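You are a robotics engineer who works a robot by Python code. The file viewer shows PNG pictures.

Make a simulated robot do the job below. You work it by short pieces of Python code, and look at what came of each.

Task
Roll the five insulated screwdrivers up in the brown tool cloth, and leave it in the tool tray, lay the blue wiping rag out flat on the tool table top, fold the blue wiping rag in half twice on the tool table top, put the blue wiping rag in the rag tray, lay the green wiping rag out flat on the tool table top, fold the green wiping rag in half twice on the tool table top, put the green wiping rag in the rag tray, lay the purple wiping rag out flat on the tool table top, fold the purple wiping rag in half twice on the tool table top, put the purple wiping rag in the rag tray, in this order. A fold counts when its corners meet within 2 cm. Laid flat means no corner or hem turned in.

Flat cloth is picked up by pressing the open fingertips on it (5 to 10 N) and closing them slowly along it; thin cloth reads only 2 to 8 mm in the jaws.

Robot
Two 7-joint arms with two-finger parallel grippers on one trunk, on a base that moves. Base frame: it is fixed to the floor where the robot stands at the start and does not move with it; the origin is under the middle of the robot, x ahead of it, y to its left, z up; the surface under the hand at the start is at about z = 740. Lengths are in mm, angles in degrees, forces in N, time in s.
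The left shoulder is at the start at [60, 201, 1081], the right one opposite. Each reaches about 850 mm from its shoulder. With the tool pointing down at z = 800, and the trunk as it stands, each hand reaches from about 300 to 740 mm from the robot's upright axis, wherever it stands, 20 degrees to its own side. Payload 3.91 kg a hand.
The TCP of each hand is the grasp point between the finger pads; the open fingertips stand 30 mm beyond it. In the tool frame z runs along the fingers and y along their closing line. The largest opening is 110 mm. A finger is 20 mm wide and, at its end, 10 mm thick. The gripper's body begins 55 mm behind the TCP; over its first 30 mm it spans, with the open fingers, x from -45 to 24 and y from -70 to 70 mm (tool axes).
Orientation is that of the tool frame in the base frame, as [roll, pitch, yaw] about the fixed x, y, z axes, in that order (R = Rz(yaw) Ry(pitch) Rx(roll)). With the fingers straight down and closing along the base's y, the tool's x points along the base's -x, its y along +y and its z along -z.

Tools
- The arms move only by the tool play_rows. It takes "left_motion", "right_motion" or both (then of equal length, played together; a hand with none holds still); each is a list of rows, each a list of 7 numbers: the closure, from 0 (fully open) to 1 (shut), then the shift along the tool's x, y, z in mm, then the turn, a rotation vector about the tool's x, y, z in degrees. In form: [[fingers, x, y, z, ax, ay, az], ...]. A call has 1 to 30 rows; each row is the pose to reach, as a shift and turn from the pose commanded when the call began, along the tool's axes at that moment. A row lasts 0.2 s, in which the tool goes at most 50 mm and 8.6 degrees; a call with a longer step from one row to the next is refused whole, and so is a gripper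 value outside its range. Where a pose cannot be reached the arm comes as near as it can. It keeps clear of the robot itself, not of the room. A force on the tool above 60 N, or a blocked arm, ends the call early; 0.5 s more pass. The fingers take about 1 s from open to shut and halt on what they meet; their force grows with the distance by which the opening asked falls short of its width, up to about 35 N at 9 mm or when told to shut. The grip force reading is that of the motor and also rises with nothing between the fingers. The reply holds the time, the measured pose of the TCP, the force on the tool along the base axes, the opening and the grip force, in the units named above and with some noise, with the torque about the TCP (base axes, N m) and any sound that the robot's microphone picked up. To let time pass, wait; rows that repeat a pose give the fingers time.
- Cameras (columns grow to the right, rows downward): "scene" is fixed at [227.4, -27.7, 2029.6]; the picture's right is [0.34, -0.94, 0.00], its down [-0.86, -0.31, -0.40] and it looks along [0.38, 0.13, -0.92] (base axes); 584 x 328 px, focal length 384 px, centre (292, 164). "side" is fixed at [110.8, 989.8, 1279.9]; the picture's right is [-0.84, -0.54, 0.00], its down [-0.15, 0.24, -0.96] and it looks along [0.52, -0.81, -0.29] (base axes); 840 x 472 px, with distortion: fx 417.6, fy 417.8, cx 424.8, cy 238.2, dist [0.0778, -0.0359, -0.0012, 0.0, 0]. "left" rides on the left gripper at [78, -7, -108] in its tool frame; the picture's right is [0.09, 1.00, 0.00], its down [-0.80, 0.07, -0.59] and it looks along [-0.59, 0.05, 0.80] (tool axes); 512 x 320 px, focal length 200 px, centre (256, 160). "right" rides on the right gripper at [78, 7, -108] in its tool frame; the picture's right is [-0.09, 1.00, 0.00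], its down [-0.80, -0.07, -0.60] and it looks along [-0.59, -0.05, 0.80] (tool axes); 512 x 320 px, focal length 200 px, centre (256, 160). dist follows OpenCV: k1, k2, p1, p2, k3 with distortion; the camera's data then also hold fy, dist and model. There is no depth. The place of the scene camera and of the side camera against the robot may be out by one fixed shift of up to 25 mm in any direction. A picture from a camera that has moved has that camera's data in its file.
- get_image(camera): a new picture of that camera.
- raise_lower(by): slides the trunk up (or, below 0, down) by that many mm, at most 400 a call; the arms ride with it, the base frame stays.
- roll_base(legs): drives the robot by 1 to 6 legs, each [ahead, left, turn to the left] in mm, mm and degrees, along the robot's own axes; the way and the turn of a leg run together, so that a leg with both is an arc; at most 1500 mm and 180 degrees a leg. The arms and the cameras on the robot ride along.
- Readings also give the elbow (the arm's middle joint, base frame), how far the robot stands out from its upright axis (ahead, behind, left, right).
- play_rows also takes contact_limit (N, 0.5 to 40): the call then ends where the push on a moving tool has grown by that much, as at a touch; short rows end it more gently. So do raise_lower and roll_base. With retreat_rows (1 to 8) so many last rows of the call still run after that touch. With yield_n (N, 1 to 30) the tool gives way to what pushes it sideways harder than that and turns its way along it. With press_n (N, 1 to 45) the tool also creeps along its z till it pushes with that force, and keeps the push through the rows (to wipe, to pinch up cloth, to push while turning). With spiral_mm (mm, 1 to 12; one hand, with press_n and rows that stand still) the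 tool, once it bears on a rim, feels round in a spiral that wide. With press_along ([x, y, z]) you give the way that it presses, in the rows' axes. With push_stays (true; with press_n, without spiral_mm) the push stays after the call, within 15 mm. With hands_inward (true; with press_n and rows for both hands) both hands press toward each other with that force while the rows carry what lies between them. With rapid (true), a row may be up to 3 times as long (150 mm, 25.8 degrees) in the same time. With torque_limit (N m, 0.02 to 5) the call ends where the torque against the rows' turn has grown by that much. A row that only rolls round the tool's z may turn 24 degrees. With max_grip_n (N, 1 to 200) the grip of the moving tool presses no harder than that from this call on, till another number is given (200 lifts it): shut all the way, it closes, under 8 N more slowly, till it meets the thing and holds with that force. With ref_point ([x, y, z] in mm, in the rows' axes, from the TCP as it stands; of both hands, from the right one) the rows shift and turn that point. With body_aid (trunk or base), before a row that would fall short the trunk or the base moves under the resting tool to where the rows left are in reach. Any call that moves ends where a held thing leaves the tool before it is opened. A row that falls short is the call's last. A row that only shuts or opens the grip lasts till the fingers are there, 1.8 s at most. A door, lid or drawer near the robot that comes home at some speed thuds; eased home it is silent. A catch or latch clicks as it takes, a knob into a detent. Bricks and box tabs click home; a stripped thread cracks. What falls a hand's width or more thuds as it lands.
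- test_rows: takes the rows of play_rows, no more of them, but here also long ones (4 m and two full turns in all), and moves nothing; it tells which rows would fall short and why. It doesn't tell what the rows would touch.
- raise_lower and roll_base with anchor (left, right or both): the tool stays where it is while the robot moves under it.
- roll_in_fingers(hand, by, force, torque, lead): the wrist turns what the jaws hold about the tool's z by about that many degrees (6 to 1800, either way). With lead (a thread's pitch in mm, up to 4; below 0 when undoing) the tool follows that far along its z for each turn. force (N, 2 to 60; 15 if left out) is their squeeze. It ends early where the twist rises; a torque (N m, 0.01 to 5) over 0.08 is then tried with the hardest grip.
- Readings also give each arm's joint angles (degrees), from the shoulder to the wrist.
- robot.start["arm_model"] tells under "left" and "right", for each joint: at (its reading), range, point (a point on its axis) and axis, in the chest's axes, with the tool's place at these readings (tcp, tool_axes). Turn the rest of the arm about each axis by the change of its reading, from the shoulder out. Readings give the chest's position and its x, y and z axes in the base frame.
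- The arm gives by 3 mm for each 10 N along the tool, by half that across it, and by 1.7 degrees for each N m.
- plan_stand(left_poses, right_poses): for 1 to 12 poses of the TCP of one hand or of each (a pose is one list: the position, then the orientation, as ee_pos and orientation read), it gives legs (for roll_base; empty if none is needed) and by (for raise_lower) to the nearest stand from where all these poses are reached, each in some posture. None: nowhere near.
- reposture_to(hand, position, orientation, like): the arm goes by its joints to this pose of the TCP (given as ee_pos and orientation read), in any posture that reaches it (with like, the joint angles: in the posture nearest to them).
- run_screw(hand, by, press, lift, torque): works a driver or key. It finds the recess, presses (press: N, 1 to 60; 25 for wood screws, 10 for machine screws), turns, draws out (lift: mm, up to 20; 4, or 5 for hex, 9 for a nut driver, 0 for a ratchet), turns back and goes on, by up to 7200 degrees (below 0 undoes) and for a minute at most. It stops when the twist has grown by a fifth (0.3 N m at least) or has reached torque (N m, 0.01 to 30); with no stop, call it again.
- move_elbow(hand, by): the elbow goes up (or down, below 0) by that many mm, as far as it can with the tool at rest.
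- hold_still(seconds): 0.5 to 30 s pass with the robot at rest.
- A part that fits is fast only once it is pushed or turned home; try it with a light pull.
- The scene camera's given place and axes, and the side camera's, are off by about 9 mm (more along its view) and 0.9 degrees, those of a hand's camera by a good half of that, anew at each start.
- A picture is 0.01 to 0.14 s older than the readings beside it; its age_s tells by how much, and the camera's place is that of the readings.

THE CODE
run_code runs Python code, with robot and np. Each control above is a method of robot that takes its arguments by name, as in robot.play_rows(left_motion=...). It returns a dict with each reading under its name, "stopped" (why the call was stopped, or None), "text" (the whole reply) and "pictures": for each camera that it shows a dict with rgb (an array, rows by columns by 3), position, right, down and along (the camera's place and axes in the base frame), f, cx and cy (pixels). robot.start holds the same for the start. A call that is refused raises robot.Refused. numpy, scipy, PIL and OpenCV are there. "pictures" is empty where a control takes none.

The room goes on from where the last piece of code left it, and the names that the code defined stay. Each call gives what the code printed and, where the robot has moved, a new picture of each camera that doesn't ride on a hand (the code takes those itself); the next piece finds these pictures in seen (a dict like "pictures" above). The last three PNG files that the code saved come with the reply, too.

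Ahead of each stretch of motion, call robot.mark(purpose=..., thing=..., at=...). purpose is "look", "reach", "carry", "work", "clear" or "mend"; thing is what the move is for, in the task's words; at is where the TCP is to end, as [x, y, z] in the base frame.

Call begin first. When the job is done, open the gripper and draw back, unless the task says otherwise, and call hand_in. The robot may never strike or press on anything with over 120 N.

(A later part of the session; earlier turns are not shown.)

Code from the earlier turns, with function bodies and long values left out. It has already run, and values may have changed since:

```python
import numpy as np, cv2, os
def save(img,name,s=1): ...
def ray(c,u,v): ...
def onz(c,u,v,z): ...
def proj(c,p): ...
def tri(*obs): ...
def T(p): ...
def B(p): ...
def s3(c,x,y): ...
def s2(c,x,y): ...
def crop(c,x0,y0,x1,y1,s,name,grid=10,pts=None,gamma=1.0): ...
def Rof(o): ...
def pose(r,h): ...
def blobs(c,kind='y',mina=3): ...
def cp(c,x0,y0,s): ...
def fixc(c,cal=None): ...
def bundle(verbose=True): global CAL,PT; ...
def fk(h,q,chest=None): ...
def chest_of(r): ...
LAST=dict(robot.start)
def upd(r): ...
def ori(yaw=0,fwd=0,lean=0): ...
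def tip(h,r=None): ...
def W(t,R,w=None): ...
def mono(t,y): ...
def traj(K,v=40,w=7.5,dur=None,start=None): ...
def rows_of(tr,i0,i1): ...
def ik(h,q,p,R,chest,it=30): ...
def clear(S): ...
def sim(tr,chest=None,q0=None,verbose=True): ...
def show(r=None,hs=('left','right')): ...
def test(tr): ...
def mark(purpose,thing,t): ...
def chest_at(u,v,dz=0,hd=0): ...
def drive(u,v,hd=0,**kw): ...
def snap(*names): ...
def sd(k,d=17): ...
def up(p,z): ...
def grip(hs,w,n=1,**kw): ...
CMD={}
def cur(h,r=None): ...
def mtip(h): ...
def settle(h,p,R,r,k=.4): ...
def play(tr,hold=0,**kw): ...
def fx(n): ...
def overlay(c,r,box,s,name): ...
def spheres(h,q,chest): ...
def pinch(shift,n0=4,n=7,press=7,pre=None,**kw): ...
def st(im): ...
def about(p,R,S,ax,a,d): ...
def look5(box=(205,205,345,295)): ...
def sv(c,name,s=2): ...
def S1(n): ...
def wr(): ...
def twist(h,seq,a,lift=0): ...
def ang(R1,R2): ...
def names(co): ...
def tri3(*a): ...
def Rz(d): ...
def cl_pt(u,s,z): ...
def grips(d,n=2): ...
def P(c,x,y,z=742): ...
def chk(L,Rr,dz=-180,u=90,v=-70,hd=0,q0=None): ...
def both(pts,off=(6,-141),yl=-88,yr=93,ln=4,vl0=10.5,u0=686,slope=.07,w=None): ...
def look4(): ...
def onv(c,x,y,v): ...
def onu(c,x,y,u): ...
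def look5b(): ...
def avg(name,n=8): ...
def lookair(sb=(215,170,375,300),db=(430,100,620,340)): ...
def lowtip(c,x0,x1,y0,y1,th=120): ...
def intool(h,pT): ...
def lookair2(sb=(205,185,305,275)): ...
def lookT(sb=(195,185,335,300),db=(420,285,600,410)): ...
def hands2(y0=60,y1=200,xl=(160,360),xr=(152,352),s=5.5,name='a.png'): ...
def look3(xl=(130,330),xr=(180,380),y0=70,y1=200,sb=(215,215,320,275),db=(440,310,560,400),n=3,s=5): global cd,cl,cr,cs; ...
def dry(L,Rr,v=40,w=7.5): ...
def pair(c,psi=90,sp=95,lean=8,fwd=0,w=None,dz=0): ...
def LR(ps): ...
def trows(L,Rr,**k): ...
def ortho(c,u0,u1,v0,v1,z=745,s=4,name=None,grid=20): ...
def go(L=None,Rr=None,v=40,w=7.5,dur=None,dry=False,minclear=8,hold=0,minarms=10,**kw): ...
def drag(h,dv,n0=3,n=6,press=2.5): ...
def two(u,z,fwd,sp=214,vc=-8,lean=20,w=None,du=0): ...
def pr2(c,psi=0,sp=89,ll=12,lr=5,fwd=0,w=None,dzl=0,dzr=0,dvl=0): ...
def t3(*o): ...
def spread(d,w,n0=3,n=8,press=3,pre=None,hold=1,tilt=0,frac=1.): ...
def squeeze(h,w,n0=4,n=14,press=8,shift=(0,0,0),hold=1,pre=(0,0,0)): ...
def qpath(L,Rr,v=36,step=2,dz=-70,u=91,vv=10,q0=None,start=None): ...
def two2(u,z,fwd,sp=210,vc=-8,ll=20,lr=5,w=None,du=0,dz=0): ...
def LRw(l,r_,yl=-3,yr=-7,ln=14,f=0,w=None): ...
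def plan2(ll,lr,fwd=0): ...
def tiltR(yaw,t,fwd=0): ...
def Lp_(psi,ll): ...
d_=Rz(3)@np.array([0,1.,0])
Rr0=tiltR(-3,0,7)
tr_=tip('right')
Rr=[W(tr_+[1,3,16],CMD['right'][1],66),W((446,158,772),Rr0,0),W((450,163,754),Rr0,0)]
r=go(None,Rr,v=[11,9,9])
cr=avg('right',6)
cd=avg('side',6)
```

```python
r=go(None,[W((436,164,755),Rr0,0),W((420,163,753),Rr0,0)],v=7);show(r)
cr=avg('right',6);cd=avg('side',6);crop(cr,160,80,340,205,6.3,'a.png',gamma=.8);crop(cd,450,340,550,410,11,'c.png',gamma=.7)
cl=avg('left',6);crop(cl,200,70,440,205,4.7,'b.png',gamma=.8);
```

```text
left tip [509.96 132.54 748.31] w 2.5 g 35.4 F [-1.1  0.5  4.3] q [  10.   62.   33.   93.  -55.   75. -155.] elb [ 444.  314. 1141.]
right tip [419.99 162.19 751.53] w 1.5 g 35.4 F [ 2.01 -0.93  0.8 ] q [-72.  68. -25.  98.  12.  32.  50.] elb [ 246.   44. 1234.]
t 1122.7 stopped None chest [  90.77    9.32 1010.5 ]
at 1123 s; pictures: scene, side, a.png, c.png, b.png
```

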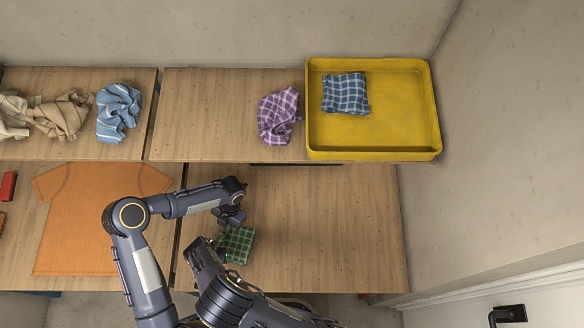

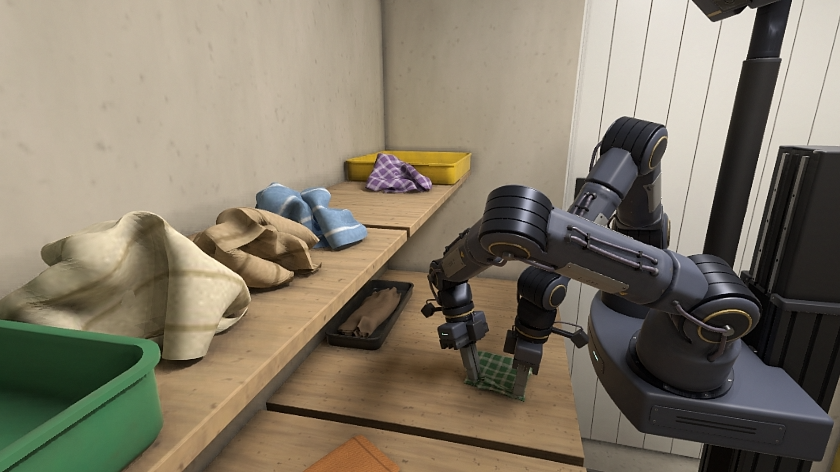

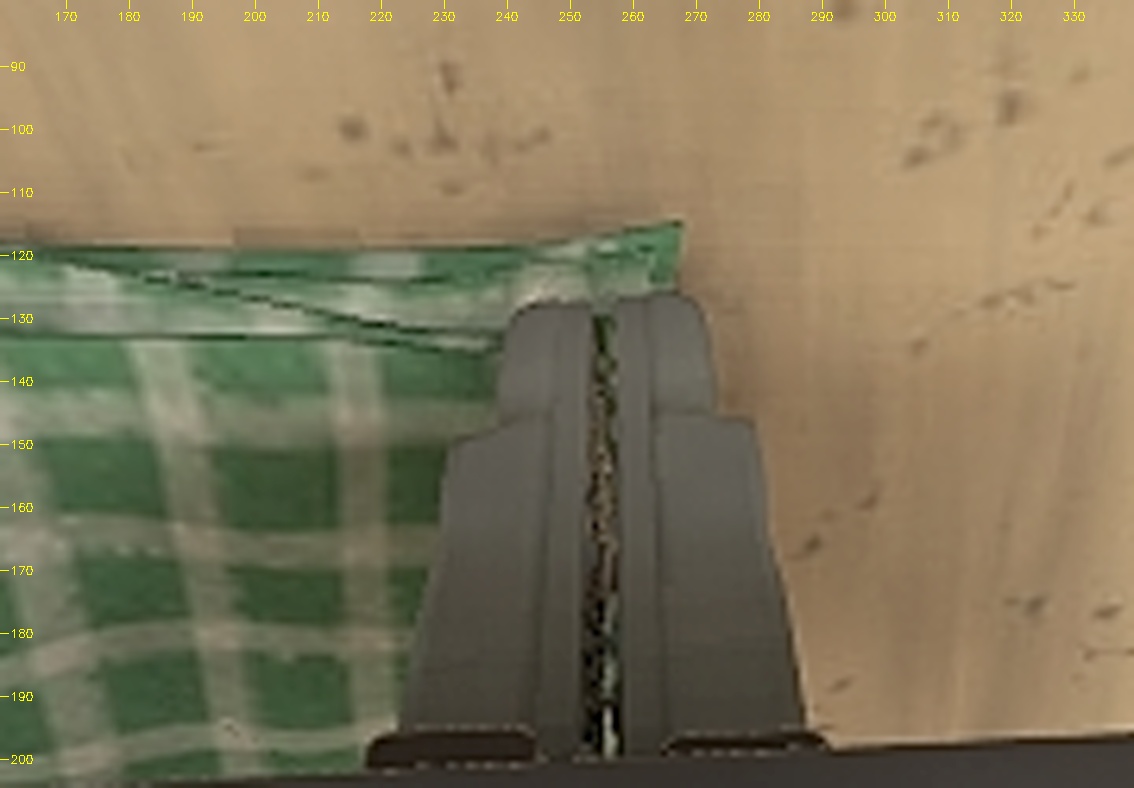

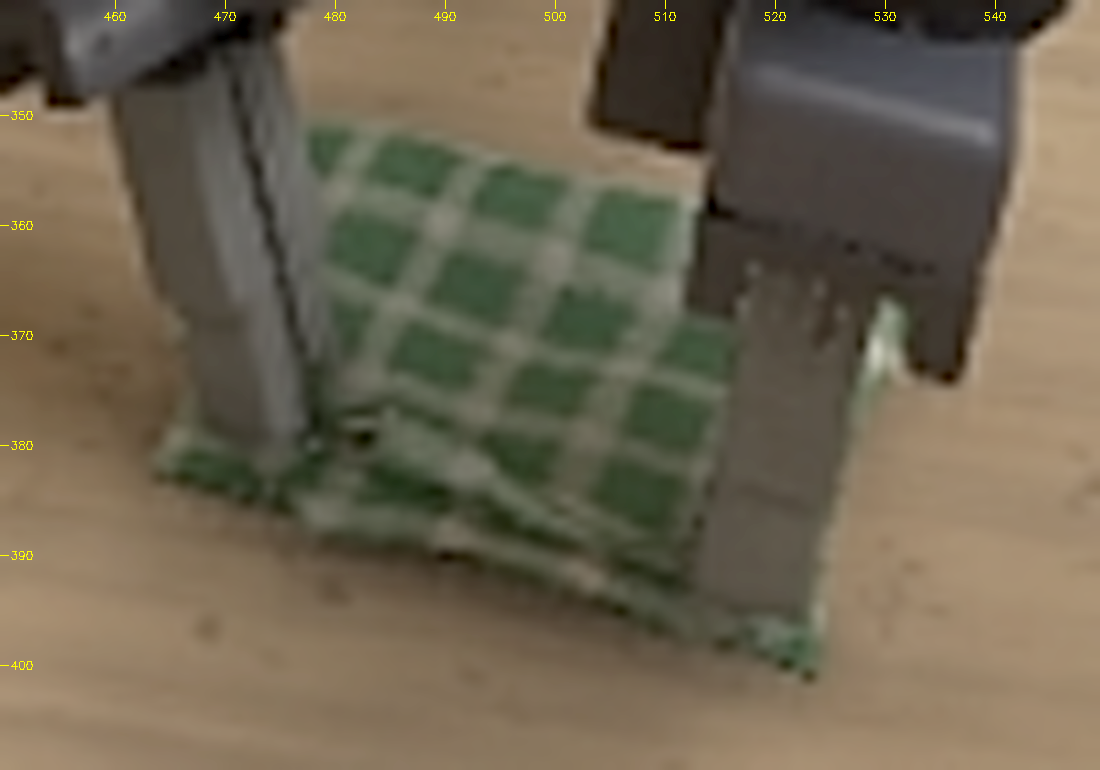

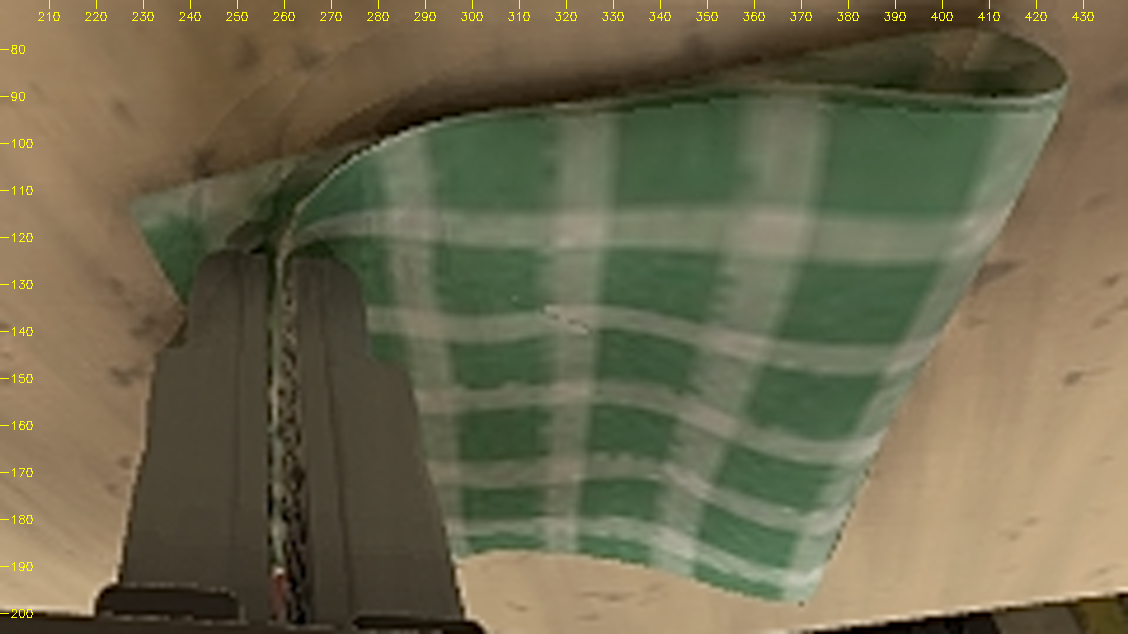

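```python
r=upd(robot.play_rows(right_motion=[[1.,0,0,0,0,0,0]]*4,press_n=3,push_stays=True));CMD['right']=cur('right',LAST)
CMD['left']=cur('left',LAST);tl=tip('left');Rl=CMD['left'][1];ax=Rz(-30)@np.array([0,1.,0])
L=[W(tl+[0,0,4]+ax*6,Rl,14),W(tl+[2,0,5]+ax*14,Rl,28),W(tl+[12,0,4]+ax*28,Rl,28),W(tl+[14,0,20]+ax*36,Rl,28),W((528,160,790),Lp_(-20,12),28)]
dry(L,None,v=8)
mark('clear','green wiping rag',(534,158,820))
r=go(L,None,v=[5,5,7,10,14]);show(r)
cr=avg('right',6);cd=avg('side',6);crop(cd,450,340,550,410,11,'c.png',gamma=.7)
cl=avg('left',6);crop(cl,220,70,440,205,5,'b.png',gamma=.8);
```

```text
sim left rows 12 clear (33, 'fore-shelf', 9) ikerr 0.2 q [  16.   52.   36.   97.  -53.   70. -152.] elbow [ 405.  352. 1179.]
 arms (36, 'upper/fore', 0)
left tip [528.7  161.62 788.66] w 27.6 g 0.1 F [ 0.85  0.01 -0.5 ] q [  16.   52.   36.   97.  -52.   69. -152.] elb [ 405.  353. 1177.]
right tip [419.45 162.9  750.22] w 1.5 g 35.5 F [ 0.57 -0.2   3.2 ] q [-72.  68. -25.  97.  12.  32.  50.] elb [ 249.   45. 1234.]
t 1126.5 stopped None chest [  90.71    9.45 1010.4 ]
at 1127 s; pictures: scene, side, c.png, b.png
```

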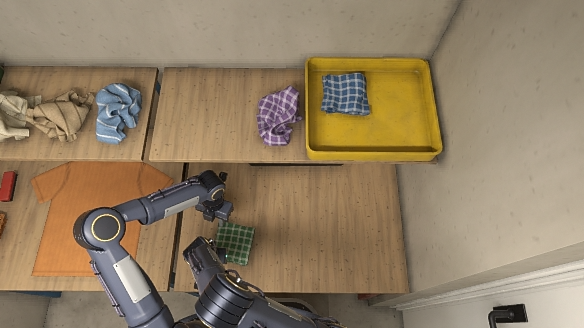

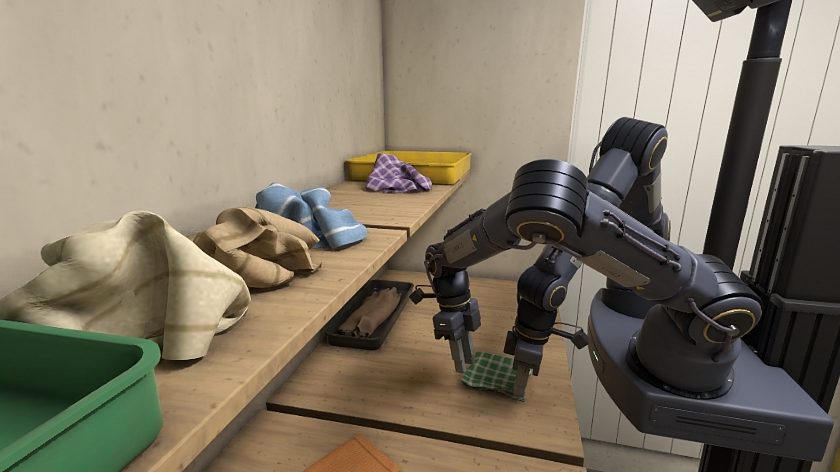

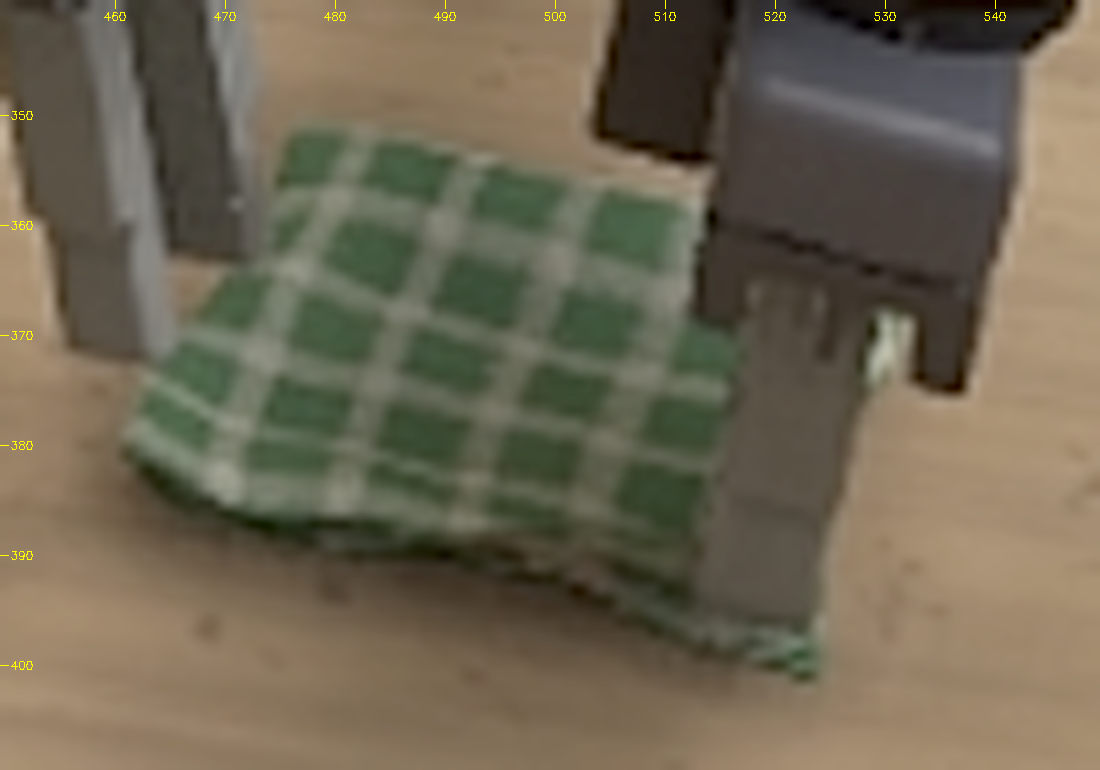

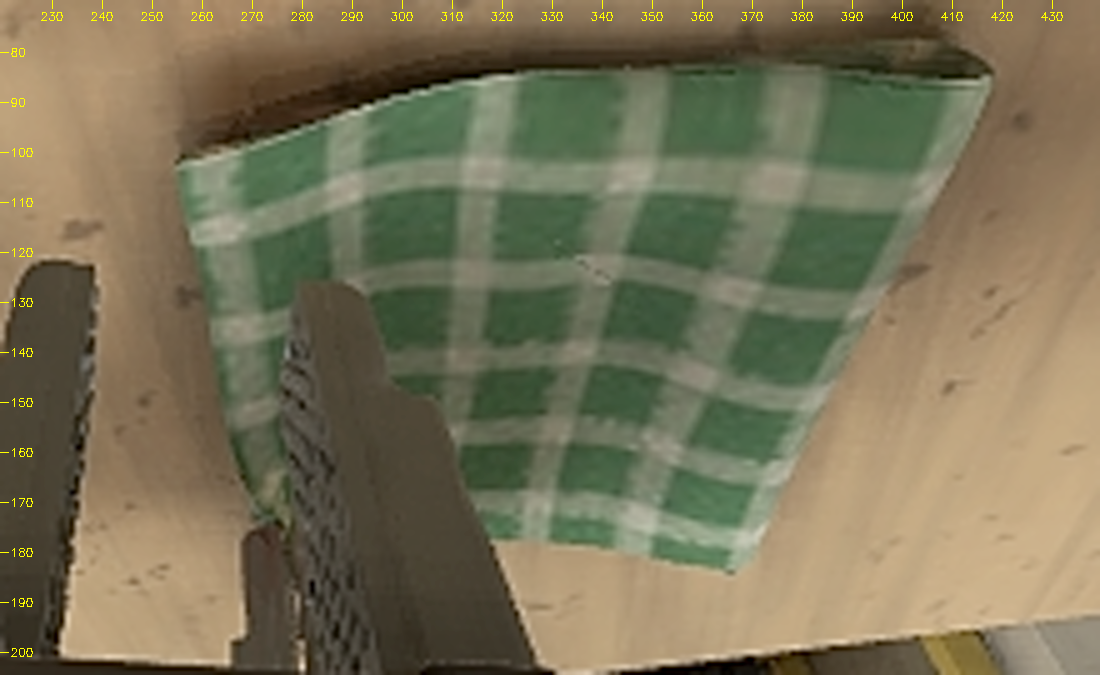

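```python
CMD['right']=cur('right',LAST);tr_=tip('right');Rq=CMD['right'][1]
Rr=[W(tr_+[-1,7,2],Rq,16),W(tr_+[-4,17,3],Rq,18),W(tr_+[-4,19,18],Rq,18),W((425,150,795),tiltR(-6,0,10),40)]
mark('clear','green wiping rag',(420,150,825))
r=go(None,Rr,v=[5,6,10,14]);show(r)
cl,cr,cs,cd=[avg(k,8) for k in('left','right','scene','side')]
crop(cd,450,340,550,410,11,'c.png',gamma=.7);crop(cl,220,70,440,205,5,'b.png',gamma=.8);crop(cr,130,70,310,190,6.3,'a.png',gamma=.8);
```

```text
left tip [528.78 161.42 788.57] w 27.6 g 0.0 F [-0.1  -0.28  0.4 ] q [  16.   52.   36.   97.  -52.   69. -152.] elb [ 405.  353. 1177.]
right tip [424.36 150.4  794.66] w 39.8 g 0.2 F [-0.04 -0.41  0.4 ] q [-76.  62. -29. 101.  11.  34.  54.] elb [ 220.   30. 1259.]
t 1128.7 stopped None chest [  90.71    9.45 1010.5 ]
at 1129 s; pictures: scene, side, c.png, b.png, a.png
```

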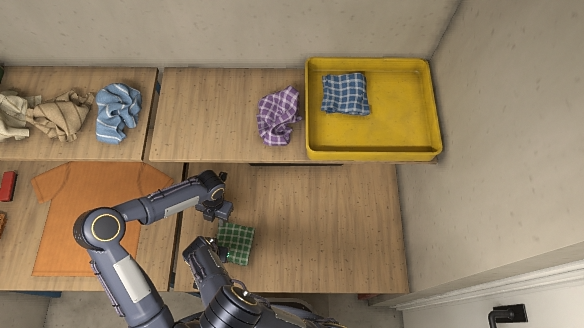

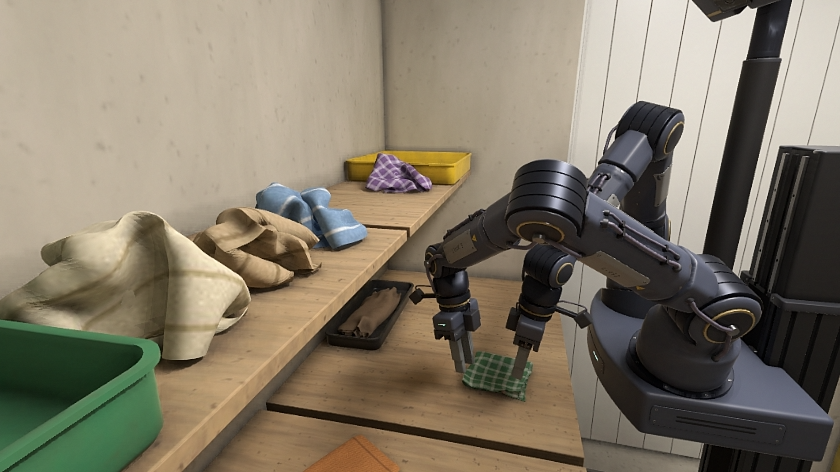

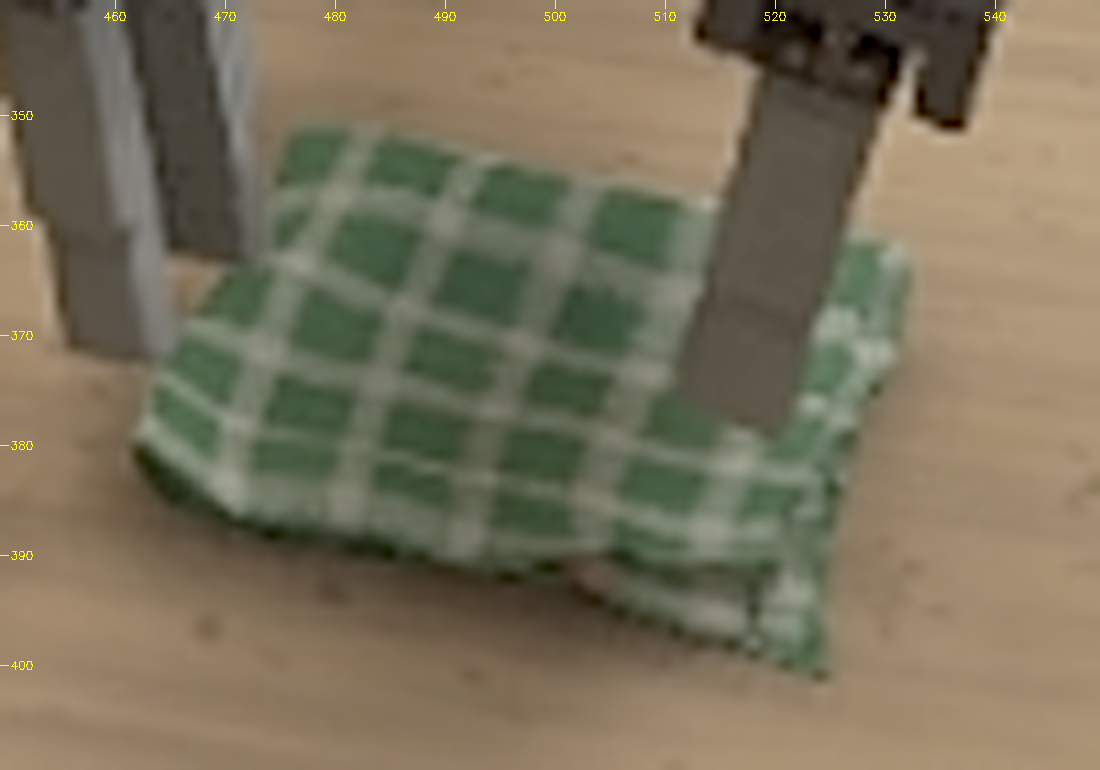

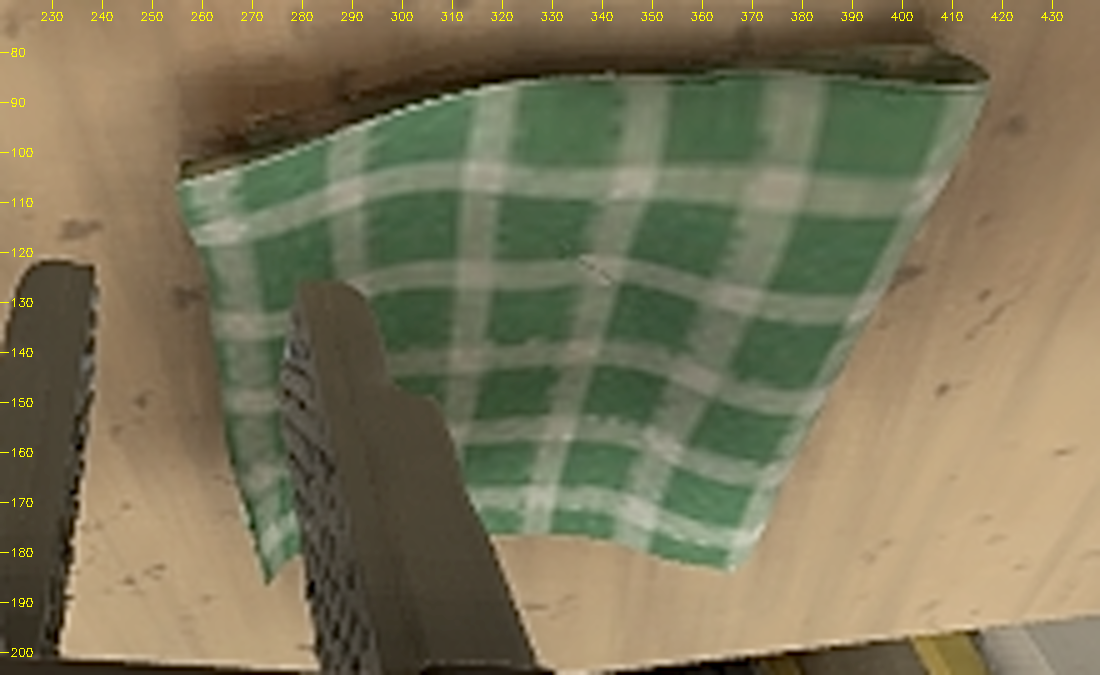

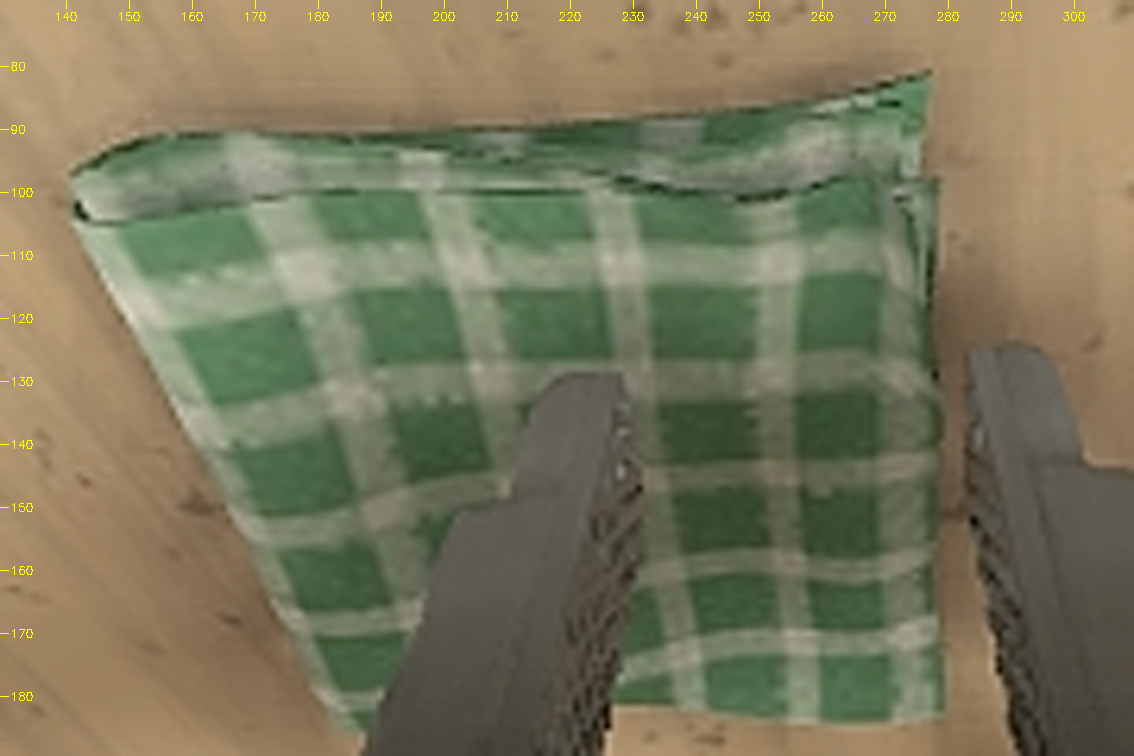

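```python
crop(cr,250,75,295,125,20,'a.png',gamma=.8,grid=5);crop(cd,500,378,532,406,34,'c.png',gamma=.7,grid=5)
b=t3((cr,277.5,81),(cd,524.5,401));print('bottom',b)
for n,o in[('D',((cr,271,97.3),(cl,273,186))),('D2',((cr,271,97.3),(cd,521,388))),('inner',((cr,279,98),(cd,517.5,398)))]:
    q=t3(*o);print(n,q,np.linalg.norm(q[0]-b[0]))
print('far',t3((cl,255,107),(cd,462,378.5)),P(cl,256,102,742),'A',t3((cl,417,85),(cd,476,351)),'B',P(cr,141,101,750))
```

```text
bottom (array([405.5, 173.8, 741.6]), [1.2, 1.2])
D (array([411.6, 167.4, 754.4]), [0.9, 0.9]) 15.556670594956982
D2 (array([411.5, 165.1, 761.6]), [3.8, 3.8]) 22.620565863832855
inner (array([419.5, 173.3, 745.5]), [0.9, 0.9]) 14.54166427889187
far (array([534.3, 158.7, 760.4]), [0.6, 0.6]) [528.  160.1 742. ] A (array([518.5,  34.4, 753.7]), [0.2, 0.2]) B [394.7  52.3 750. ]
at 1129 s; pictures: a.png, c.png
```

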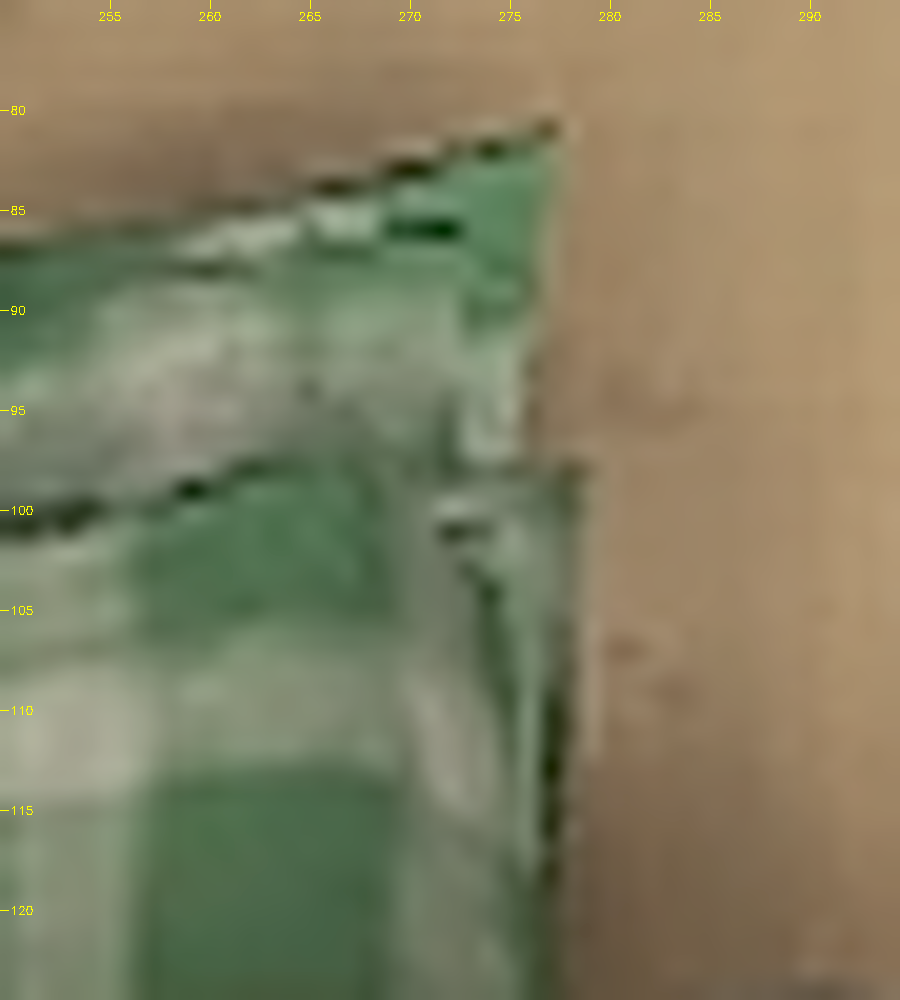

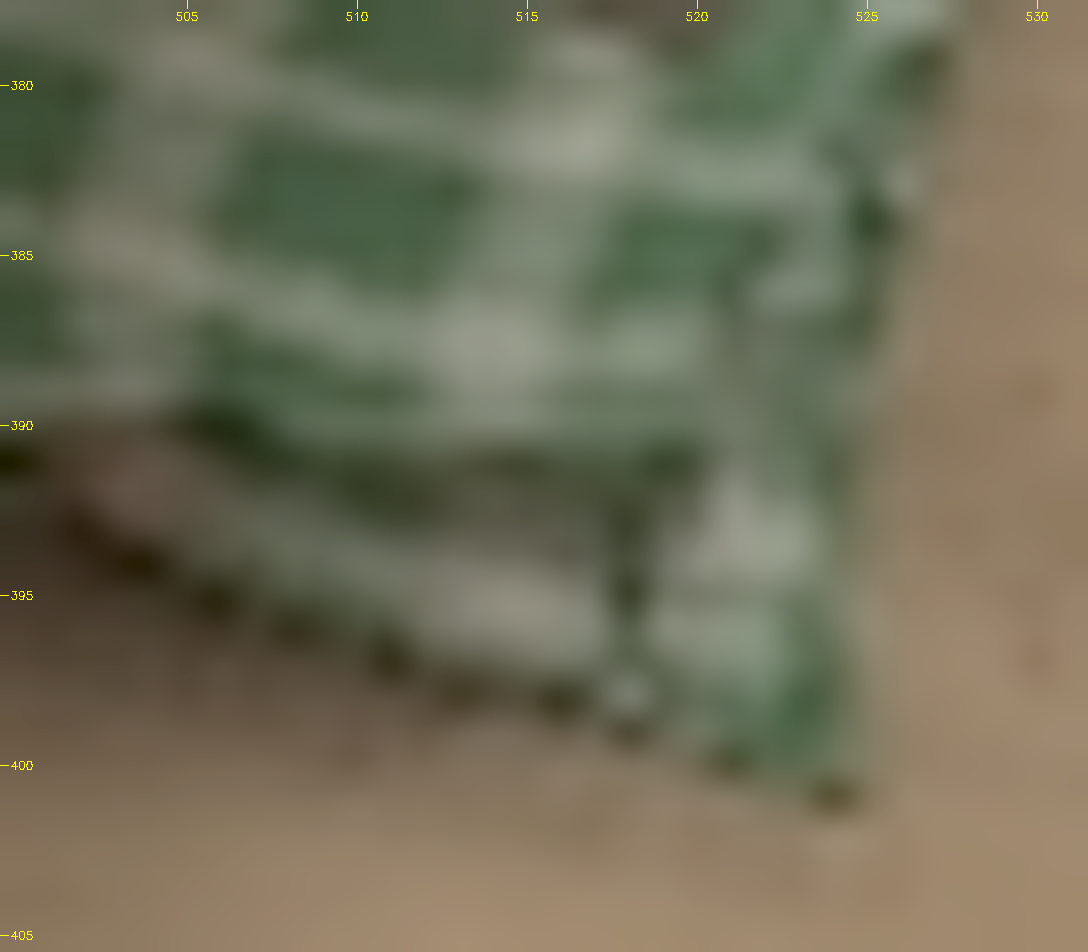

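```python
Rr0=tiltR(-6,0,6);Rl0=Lp_(-12,9)
L=[W((524,150,778),Rl0,0),W((522,146,768),Rl0,0),W((522,146,754),Rl0,0)]
Rr=[W((421,158,782),Rr0,0),W((419,160,770),Rr0,0),W((418,161,753),Rr0,0)]
dry(L,Rr,v=10)
mark('work','green wiping rag',(418,161,776))
r=go(L,Rr,v=10,dur=[.9,0,0]);show(r)
r=drag(None,{'right':(-2,2,0),'left':(0,0,0)},n0=4,n=2,press=6);show(r)
tl=tip('left');tr_=tip('right')
L=[W(tl+[0,0,16],Rl0,0),W((528,168,792),Lp_(-15,10),0)]
Rr=[W(tr_+[0,0,16],Rr0,0),W((428,140,795),tiltR(-8,0,10),40)]
mark('clear','green wiping rag',(424,140,825))
r=go(L,Rr,v=[9,14]);show(r)
cl,cr,cs,cd=[avg(k,8) for k in('left','right','scene','side')]
crop(cd,450,340,550,410,11,'c.png',gamma=.7);crop(cl,220,70,440,205,5,'b.png',gamma=.8);crop(cr,140,70,320,190,6.3,'a.png',gamma=.8);
```

```text
sim left rows 6 clear (37, 'fore-shelf', 0) ikerr 0.3 q [  15.   54.   32.  101.  -55.   61. -141.] elbow [ 414.  346. 1170.]
 sim right rows 6 clear (93, 'body-table', 6) ikerr 0.2 q [-72.  67. -25.  97.  13.  34.  52.] elbow [ 247.   42. 1234.]
 arms (39, 'fore/wrist', 2)
left tip [522.83 144.54 752.29] w 0.0 g 24.5 F [0.13 0.06 0.  ] q [  14.   55.   32.  100.  -55.   61. -140.] elb [ 414.  344. 1168.]
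right tip [419.   161.88 751.97] w 0.0 g 27.5 F [-1.02 -0.49  0.4 ] q [-72.  68. -25.  97.  13.  33.  52.] elb [ 249.   44. 1235.]
t 1130.2 stopped None chest [  90.74    9.54 1010.5 ]
left tip [522.07 145.83 743.98] w 0.0 g 24.3 F [-0.34  0.23  6.4 ] q [  14.   56.   31.  100.  -56.   59. -140.] elb [ 420.  344. 1165.]
right tip [417.88 162.3  744.68] w 0.0 g 27.1 F [ 1.84 -1.4   6.2 ] q [-72.  69. -25.  97.  13.  32.  52.] elb [ 250.   48. 1230.]
t 1131.7 stopped None chest [  90.46    9.33 1010.7 ]
left tip [527.35 169.31 790.34] w 0.0 g 24.2 F [-0.42 -0.28  0.2 ] q [  17.   50.   35.  100.  -52.   66. -148.] elb [ 397.  358. 1189.]
right tip [427.78 140.65 792.31] w 40.1 g 0.1 F [-0.38 -0.18 -1.1 ] q [-75.  61. -29. 102.  11.  34.  54.] elb [ 226.   23. 1261.]
t 1133.3 stopped None chest [  90.71    9.45 1010.4 ]
at 1133 s; pictures: scene, side, c.png, b.png, a.png
```

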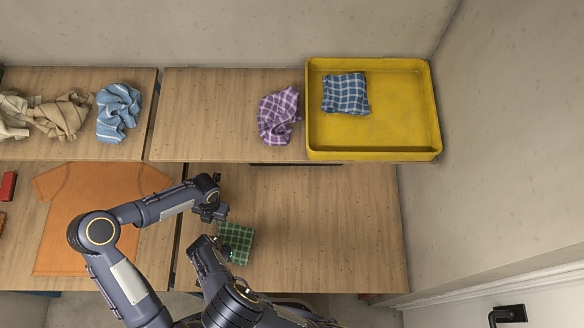

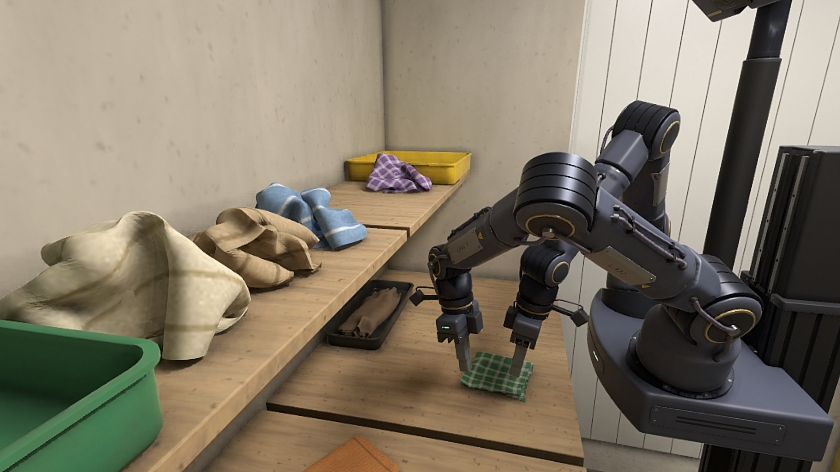

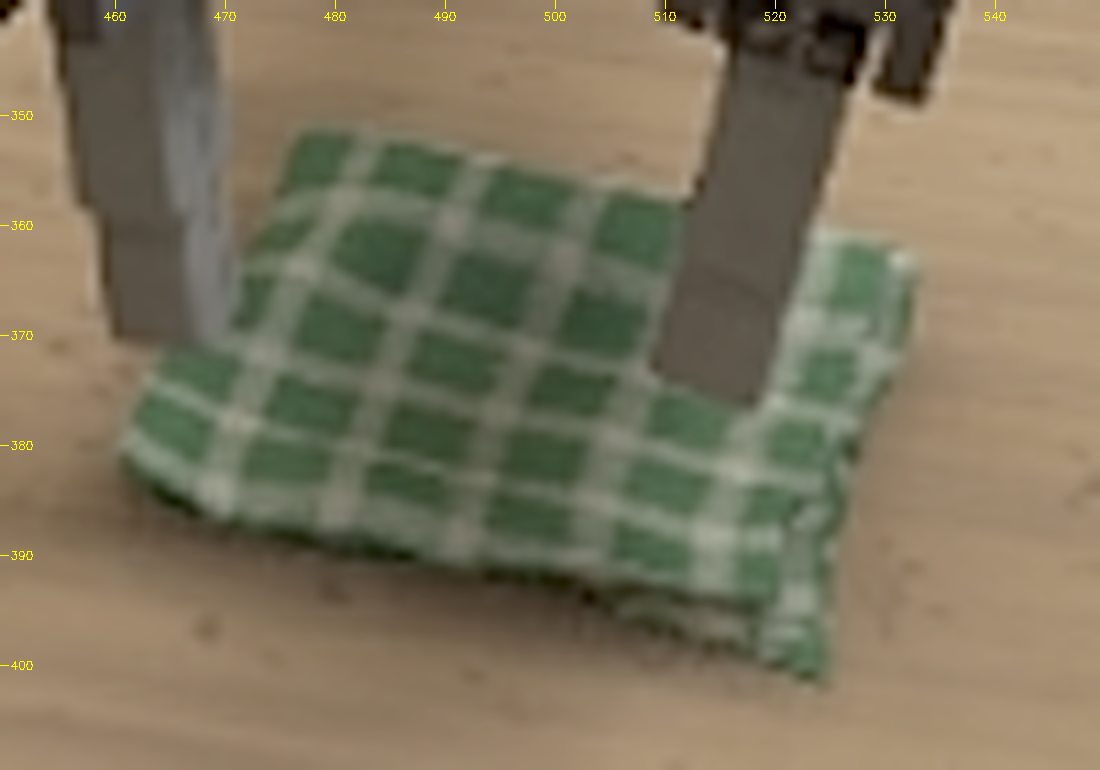

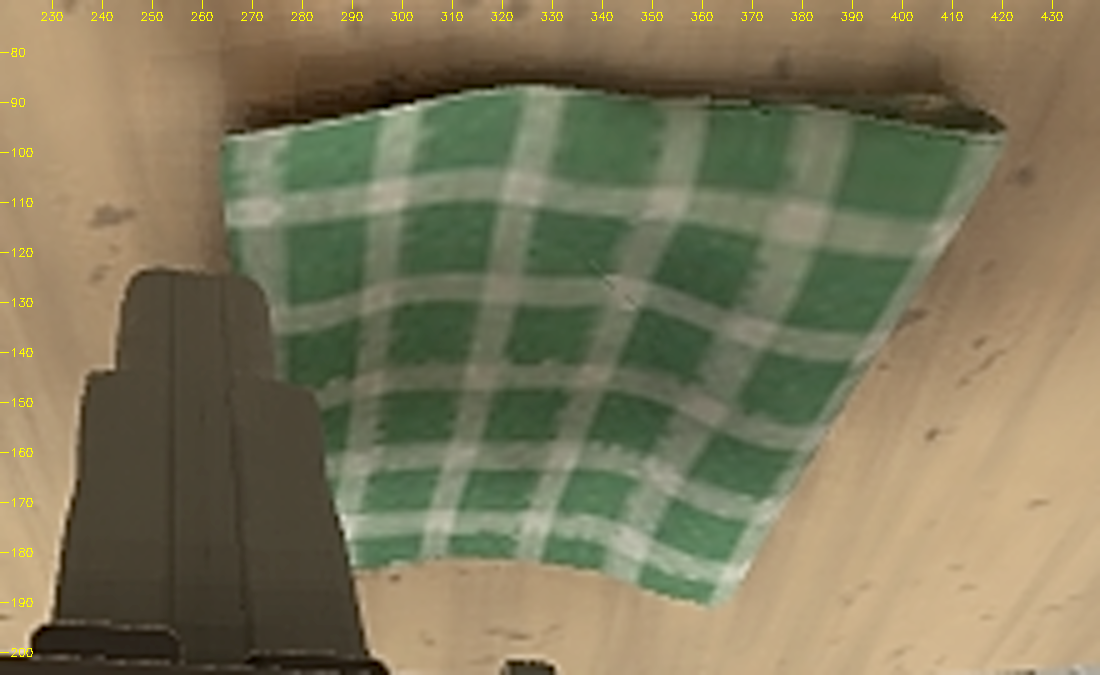

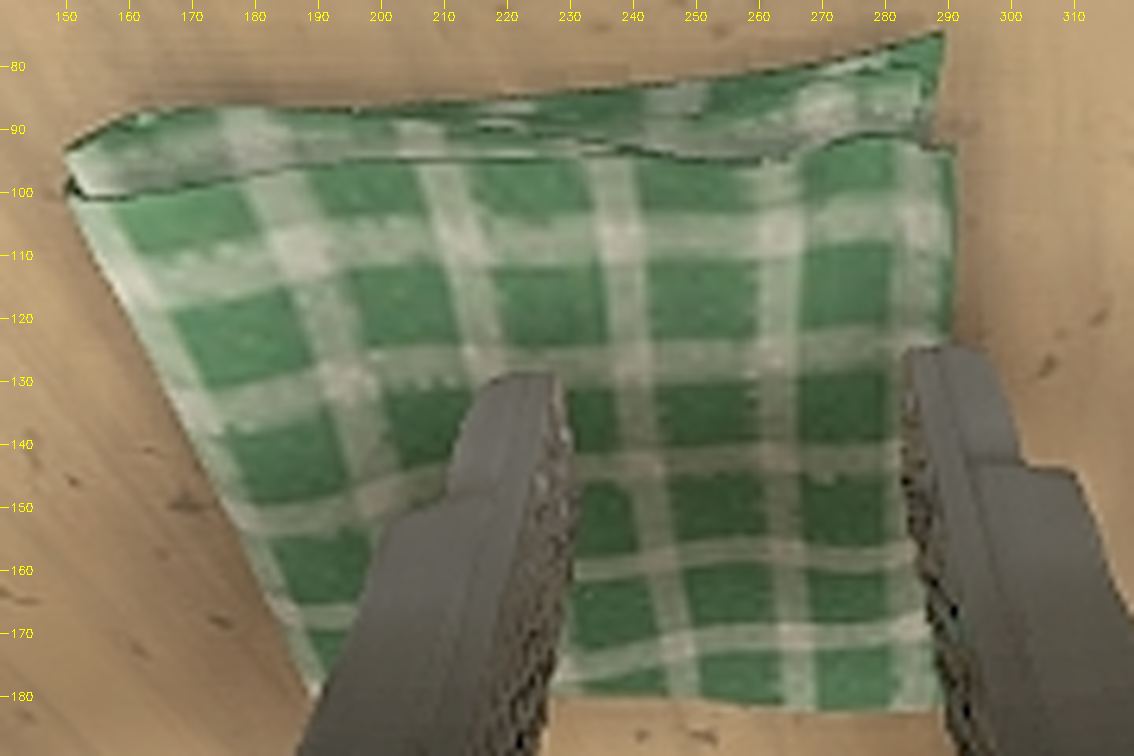

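```python
A_=t3((cl,421,95),(cd,476.5,351))[0];B_=P(cr,150,97,750);print(A_,B_)
M=(A_+B_)/2;e=Rz(-8)@np.array([0,1.,0]);c0=M+21*e;c0[2]=0;print(c0)
Rg=tiltR(-8,3,13)
Rr=[W((445,100,790),tiltR(-8,2,12),48),W(c0+[-4,0,772],Rg,50),W(c0+[0,0,750],Rg,50)]
L=[W((515,215,815),ori(-160,-3,0),10),W((480,290,870),ori(-105,5,-3),30),W((450,330,920),ori(-50,10,-5),40)]
tr=go(L,Rr,v=26,dry=True)
# tray poses
Rt=tiltR(0,3,13)
chk(None,[W((505,90,930),ori(0,12)),W((515,30,1100),ori(0,9)),W((530,-50,1200),ori(0,14)),W((620,-200,1262),ori(0,24)),W((685,-320,1240),ori(0,22)),W((690,-345,1190),ori(0,17)),W((690,-385,1134),Rt),W((690,-412,1134),Rt)],dz=-70,u=91,v=10);
```

```text
[517.7  34.8 753.5] [392.6  55.1 750. ]
[458.07  65.75   0.  ]
 sim left rows 22 clear (39, 'wrist-shelf', 2) ikerr 0.3 q [ 37.   1.  20. 120. -16.  47. -60.] elbow [ 152.  329. 1326.]
 sim right rows 22 clear (87, 'body-table', 21) ikerr 0.2 q [-65.  61. -29. 113.   9.  15.  46.] elbow [ 273.    4. 1256.]
 arms (30, 'body/body', 5)
 r [505.  90. 930.] e0 (99, 'flange-shelf') [-70  45 -35  95   1  51  39]
 r [ 515.   30. 1100.] e0 (108, 'body-shelf') [-69  32 -39  77  -2  81  33]
 r [ 530.  -50. 1200.] e0 (137, 'body-ytray') [-67  24 -42  66  -8  93  25]
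 r [ 620. -200. 1262.] e0 (165, 'body-ytray') [-45  24 -45  47  -4  93   1]
 r [ 685. -320. 1240.] e0 (74, 'body-wallR') [-11  38 -40  15  12 105 -14]
 r [ 690. -345. 1190.] e0 (49, 'body-wallR') [ -8  39 -40  22  12 102 -18]
 r [ 690. -385. 1134.] e0 (3, 'body-wallR') [ -1  41 -38  25  15 100 -23]
 r [ 690. -412. 1134.] e0 (-24, 'body-wallR') [  5  44 -37  16  17 104 -24]
at 1133 s; pictures: none, as the robot has not moved
```

```python
mark('reach','green wiping rag',c0+[-7,0,779])
r=go(L,Rr,v=26);show(r)
cr=avg('right',6);cd=avg('side',6);crop(cr,180,70,380,200,5.6,'a.png',gamma=.8);crop(cd,450,320,550,410,11,'c.png',gamma=.7);
```

```text
left tip [450.61 329.41 917.87] w 40.1 g 0.0 F [-0.12  0.57  0.9 ] q [ 34.   1.  17. 120. -16.  46. -60.] elb [ 151.  330. 1327.]
right tip [457.98  67.37 747.3 ] w 49.3 g 0.1 F [ 1.04 -0.05 -0.3 ] q [-65.  61. -28. 113.   9.  14.  46.] elb [ 275.    5. 1256.]
t 1138.3 stopped None chest [  90.43    9.55 1010.5 ]
at 1138 s; pictures: scene, side, a.png, c.png
```

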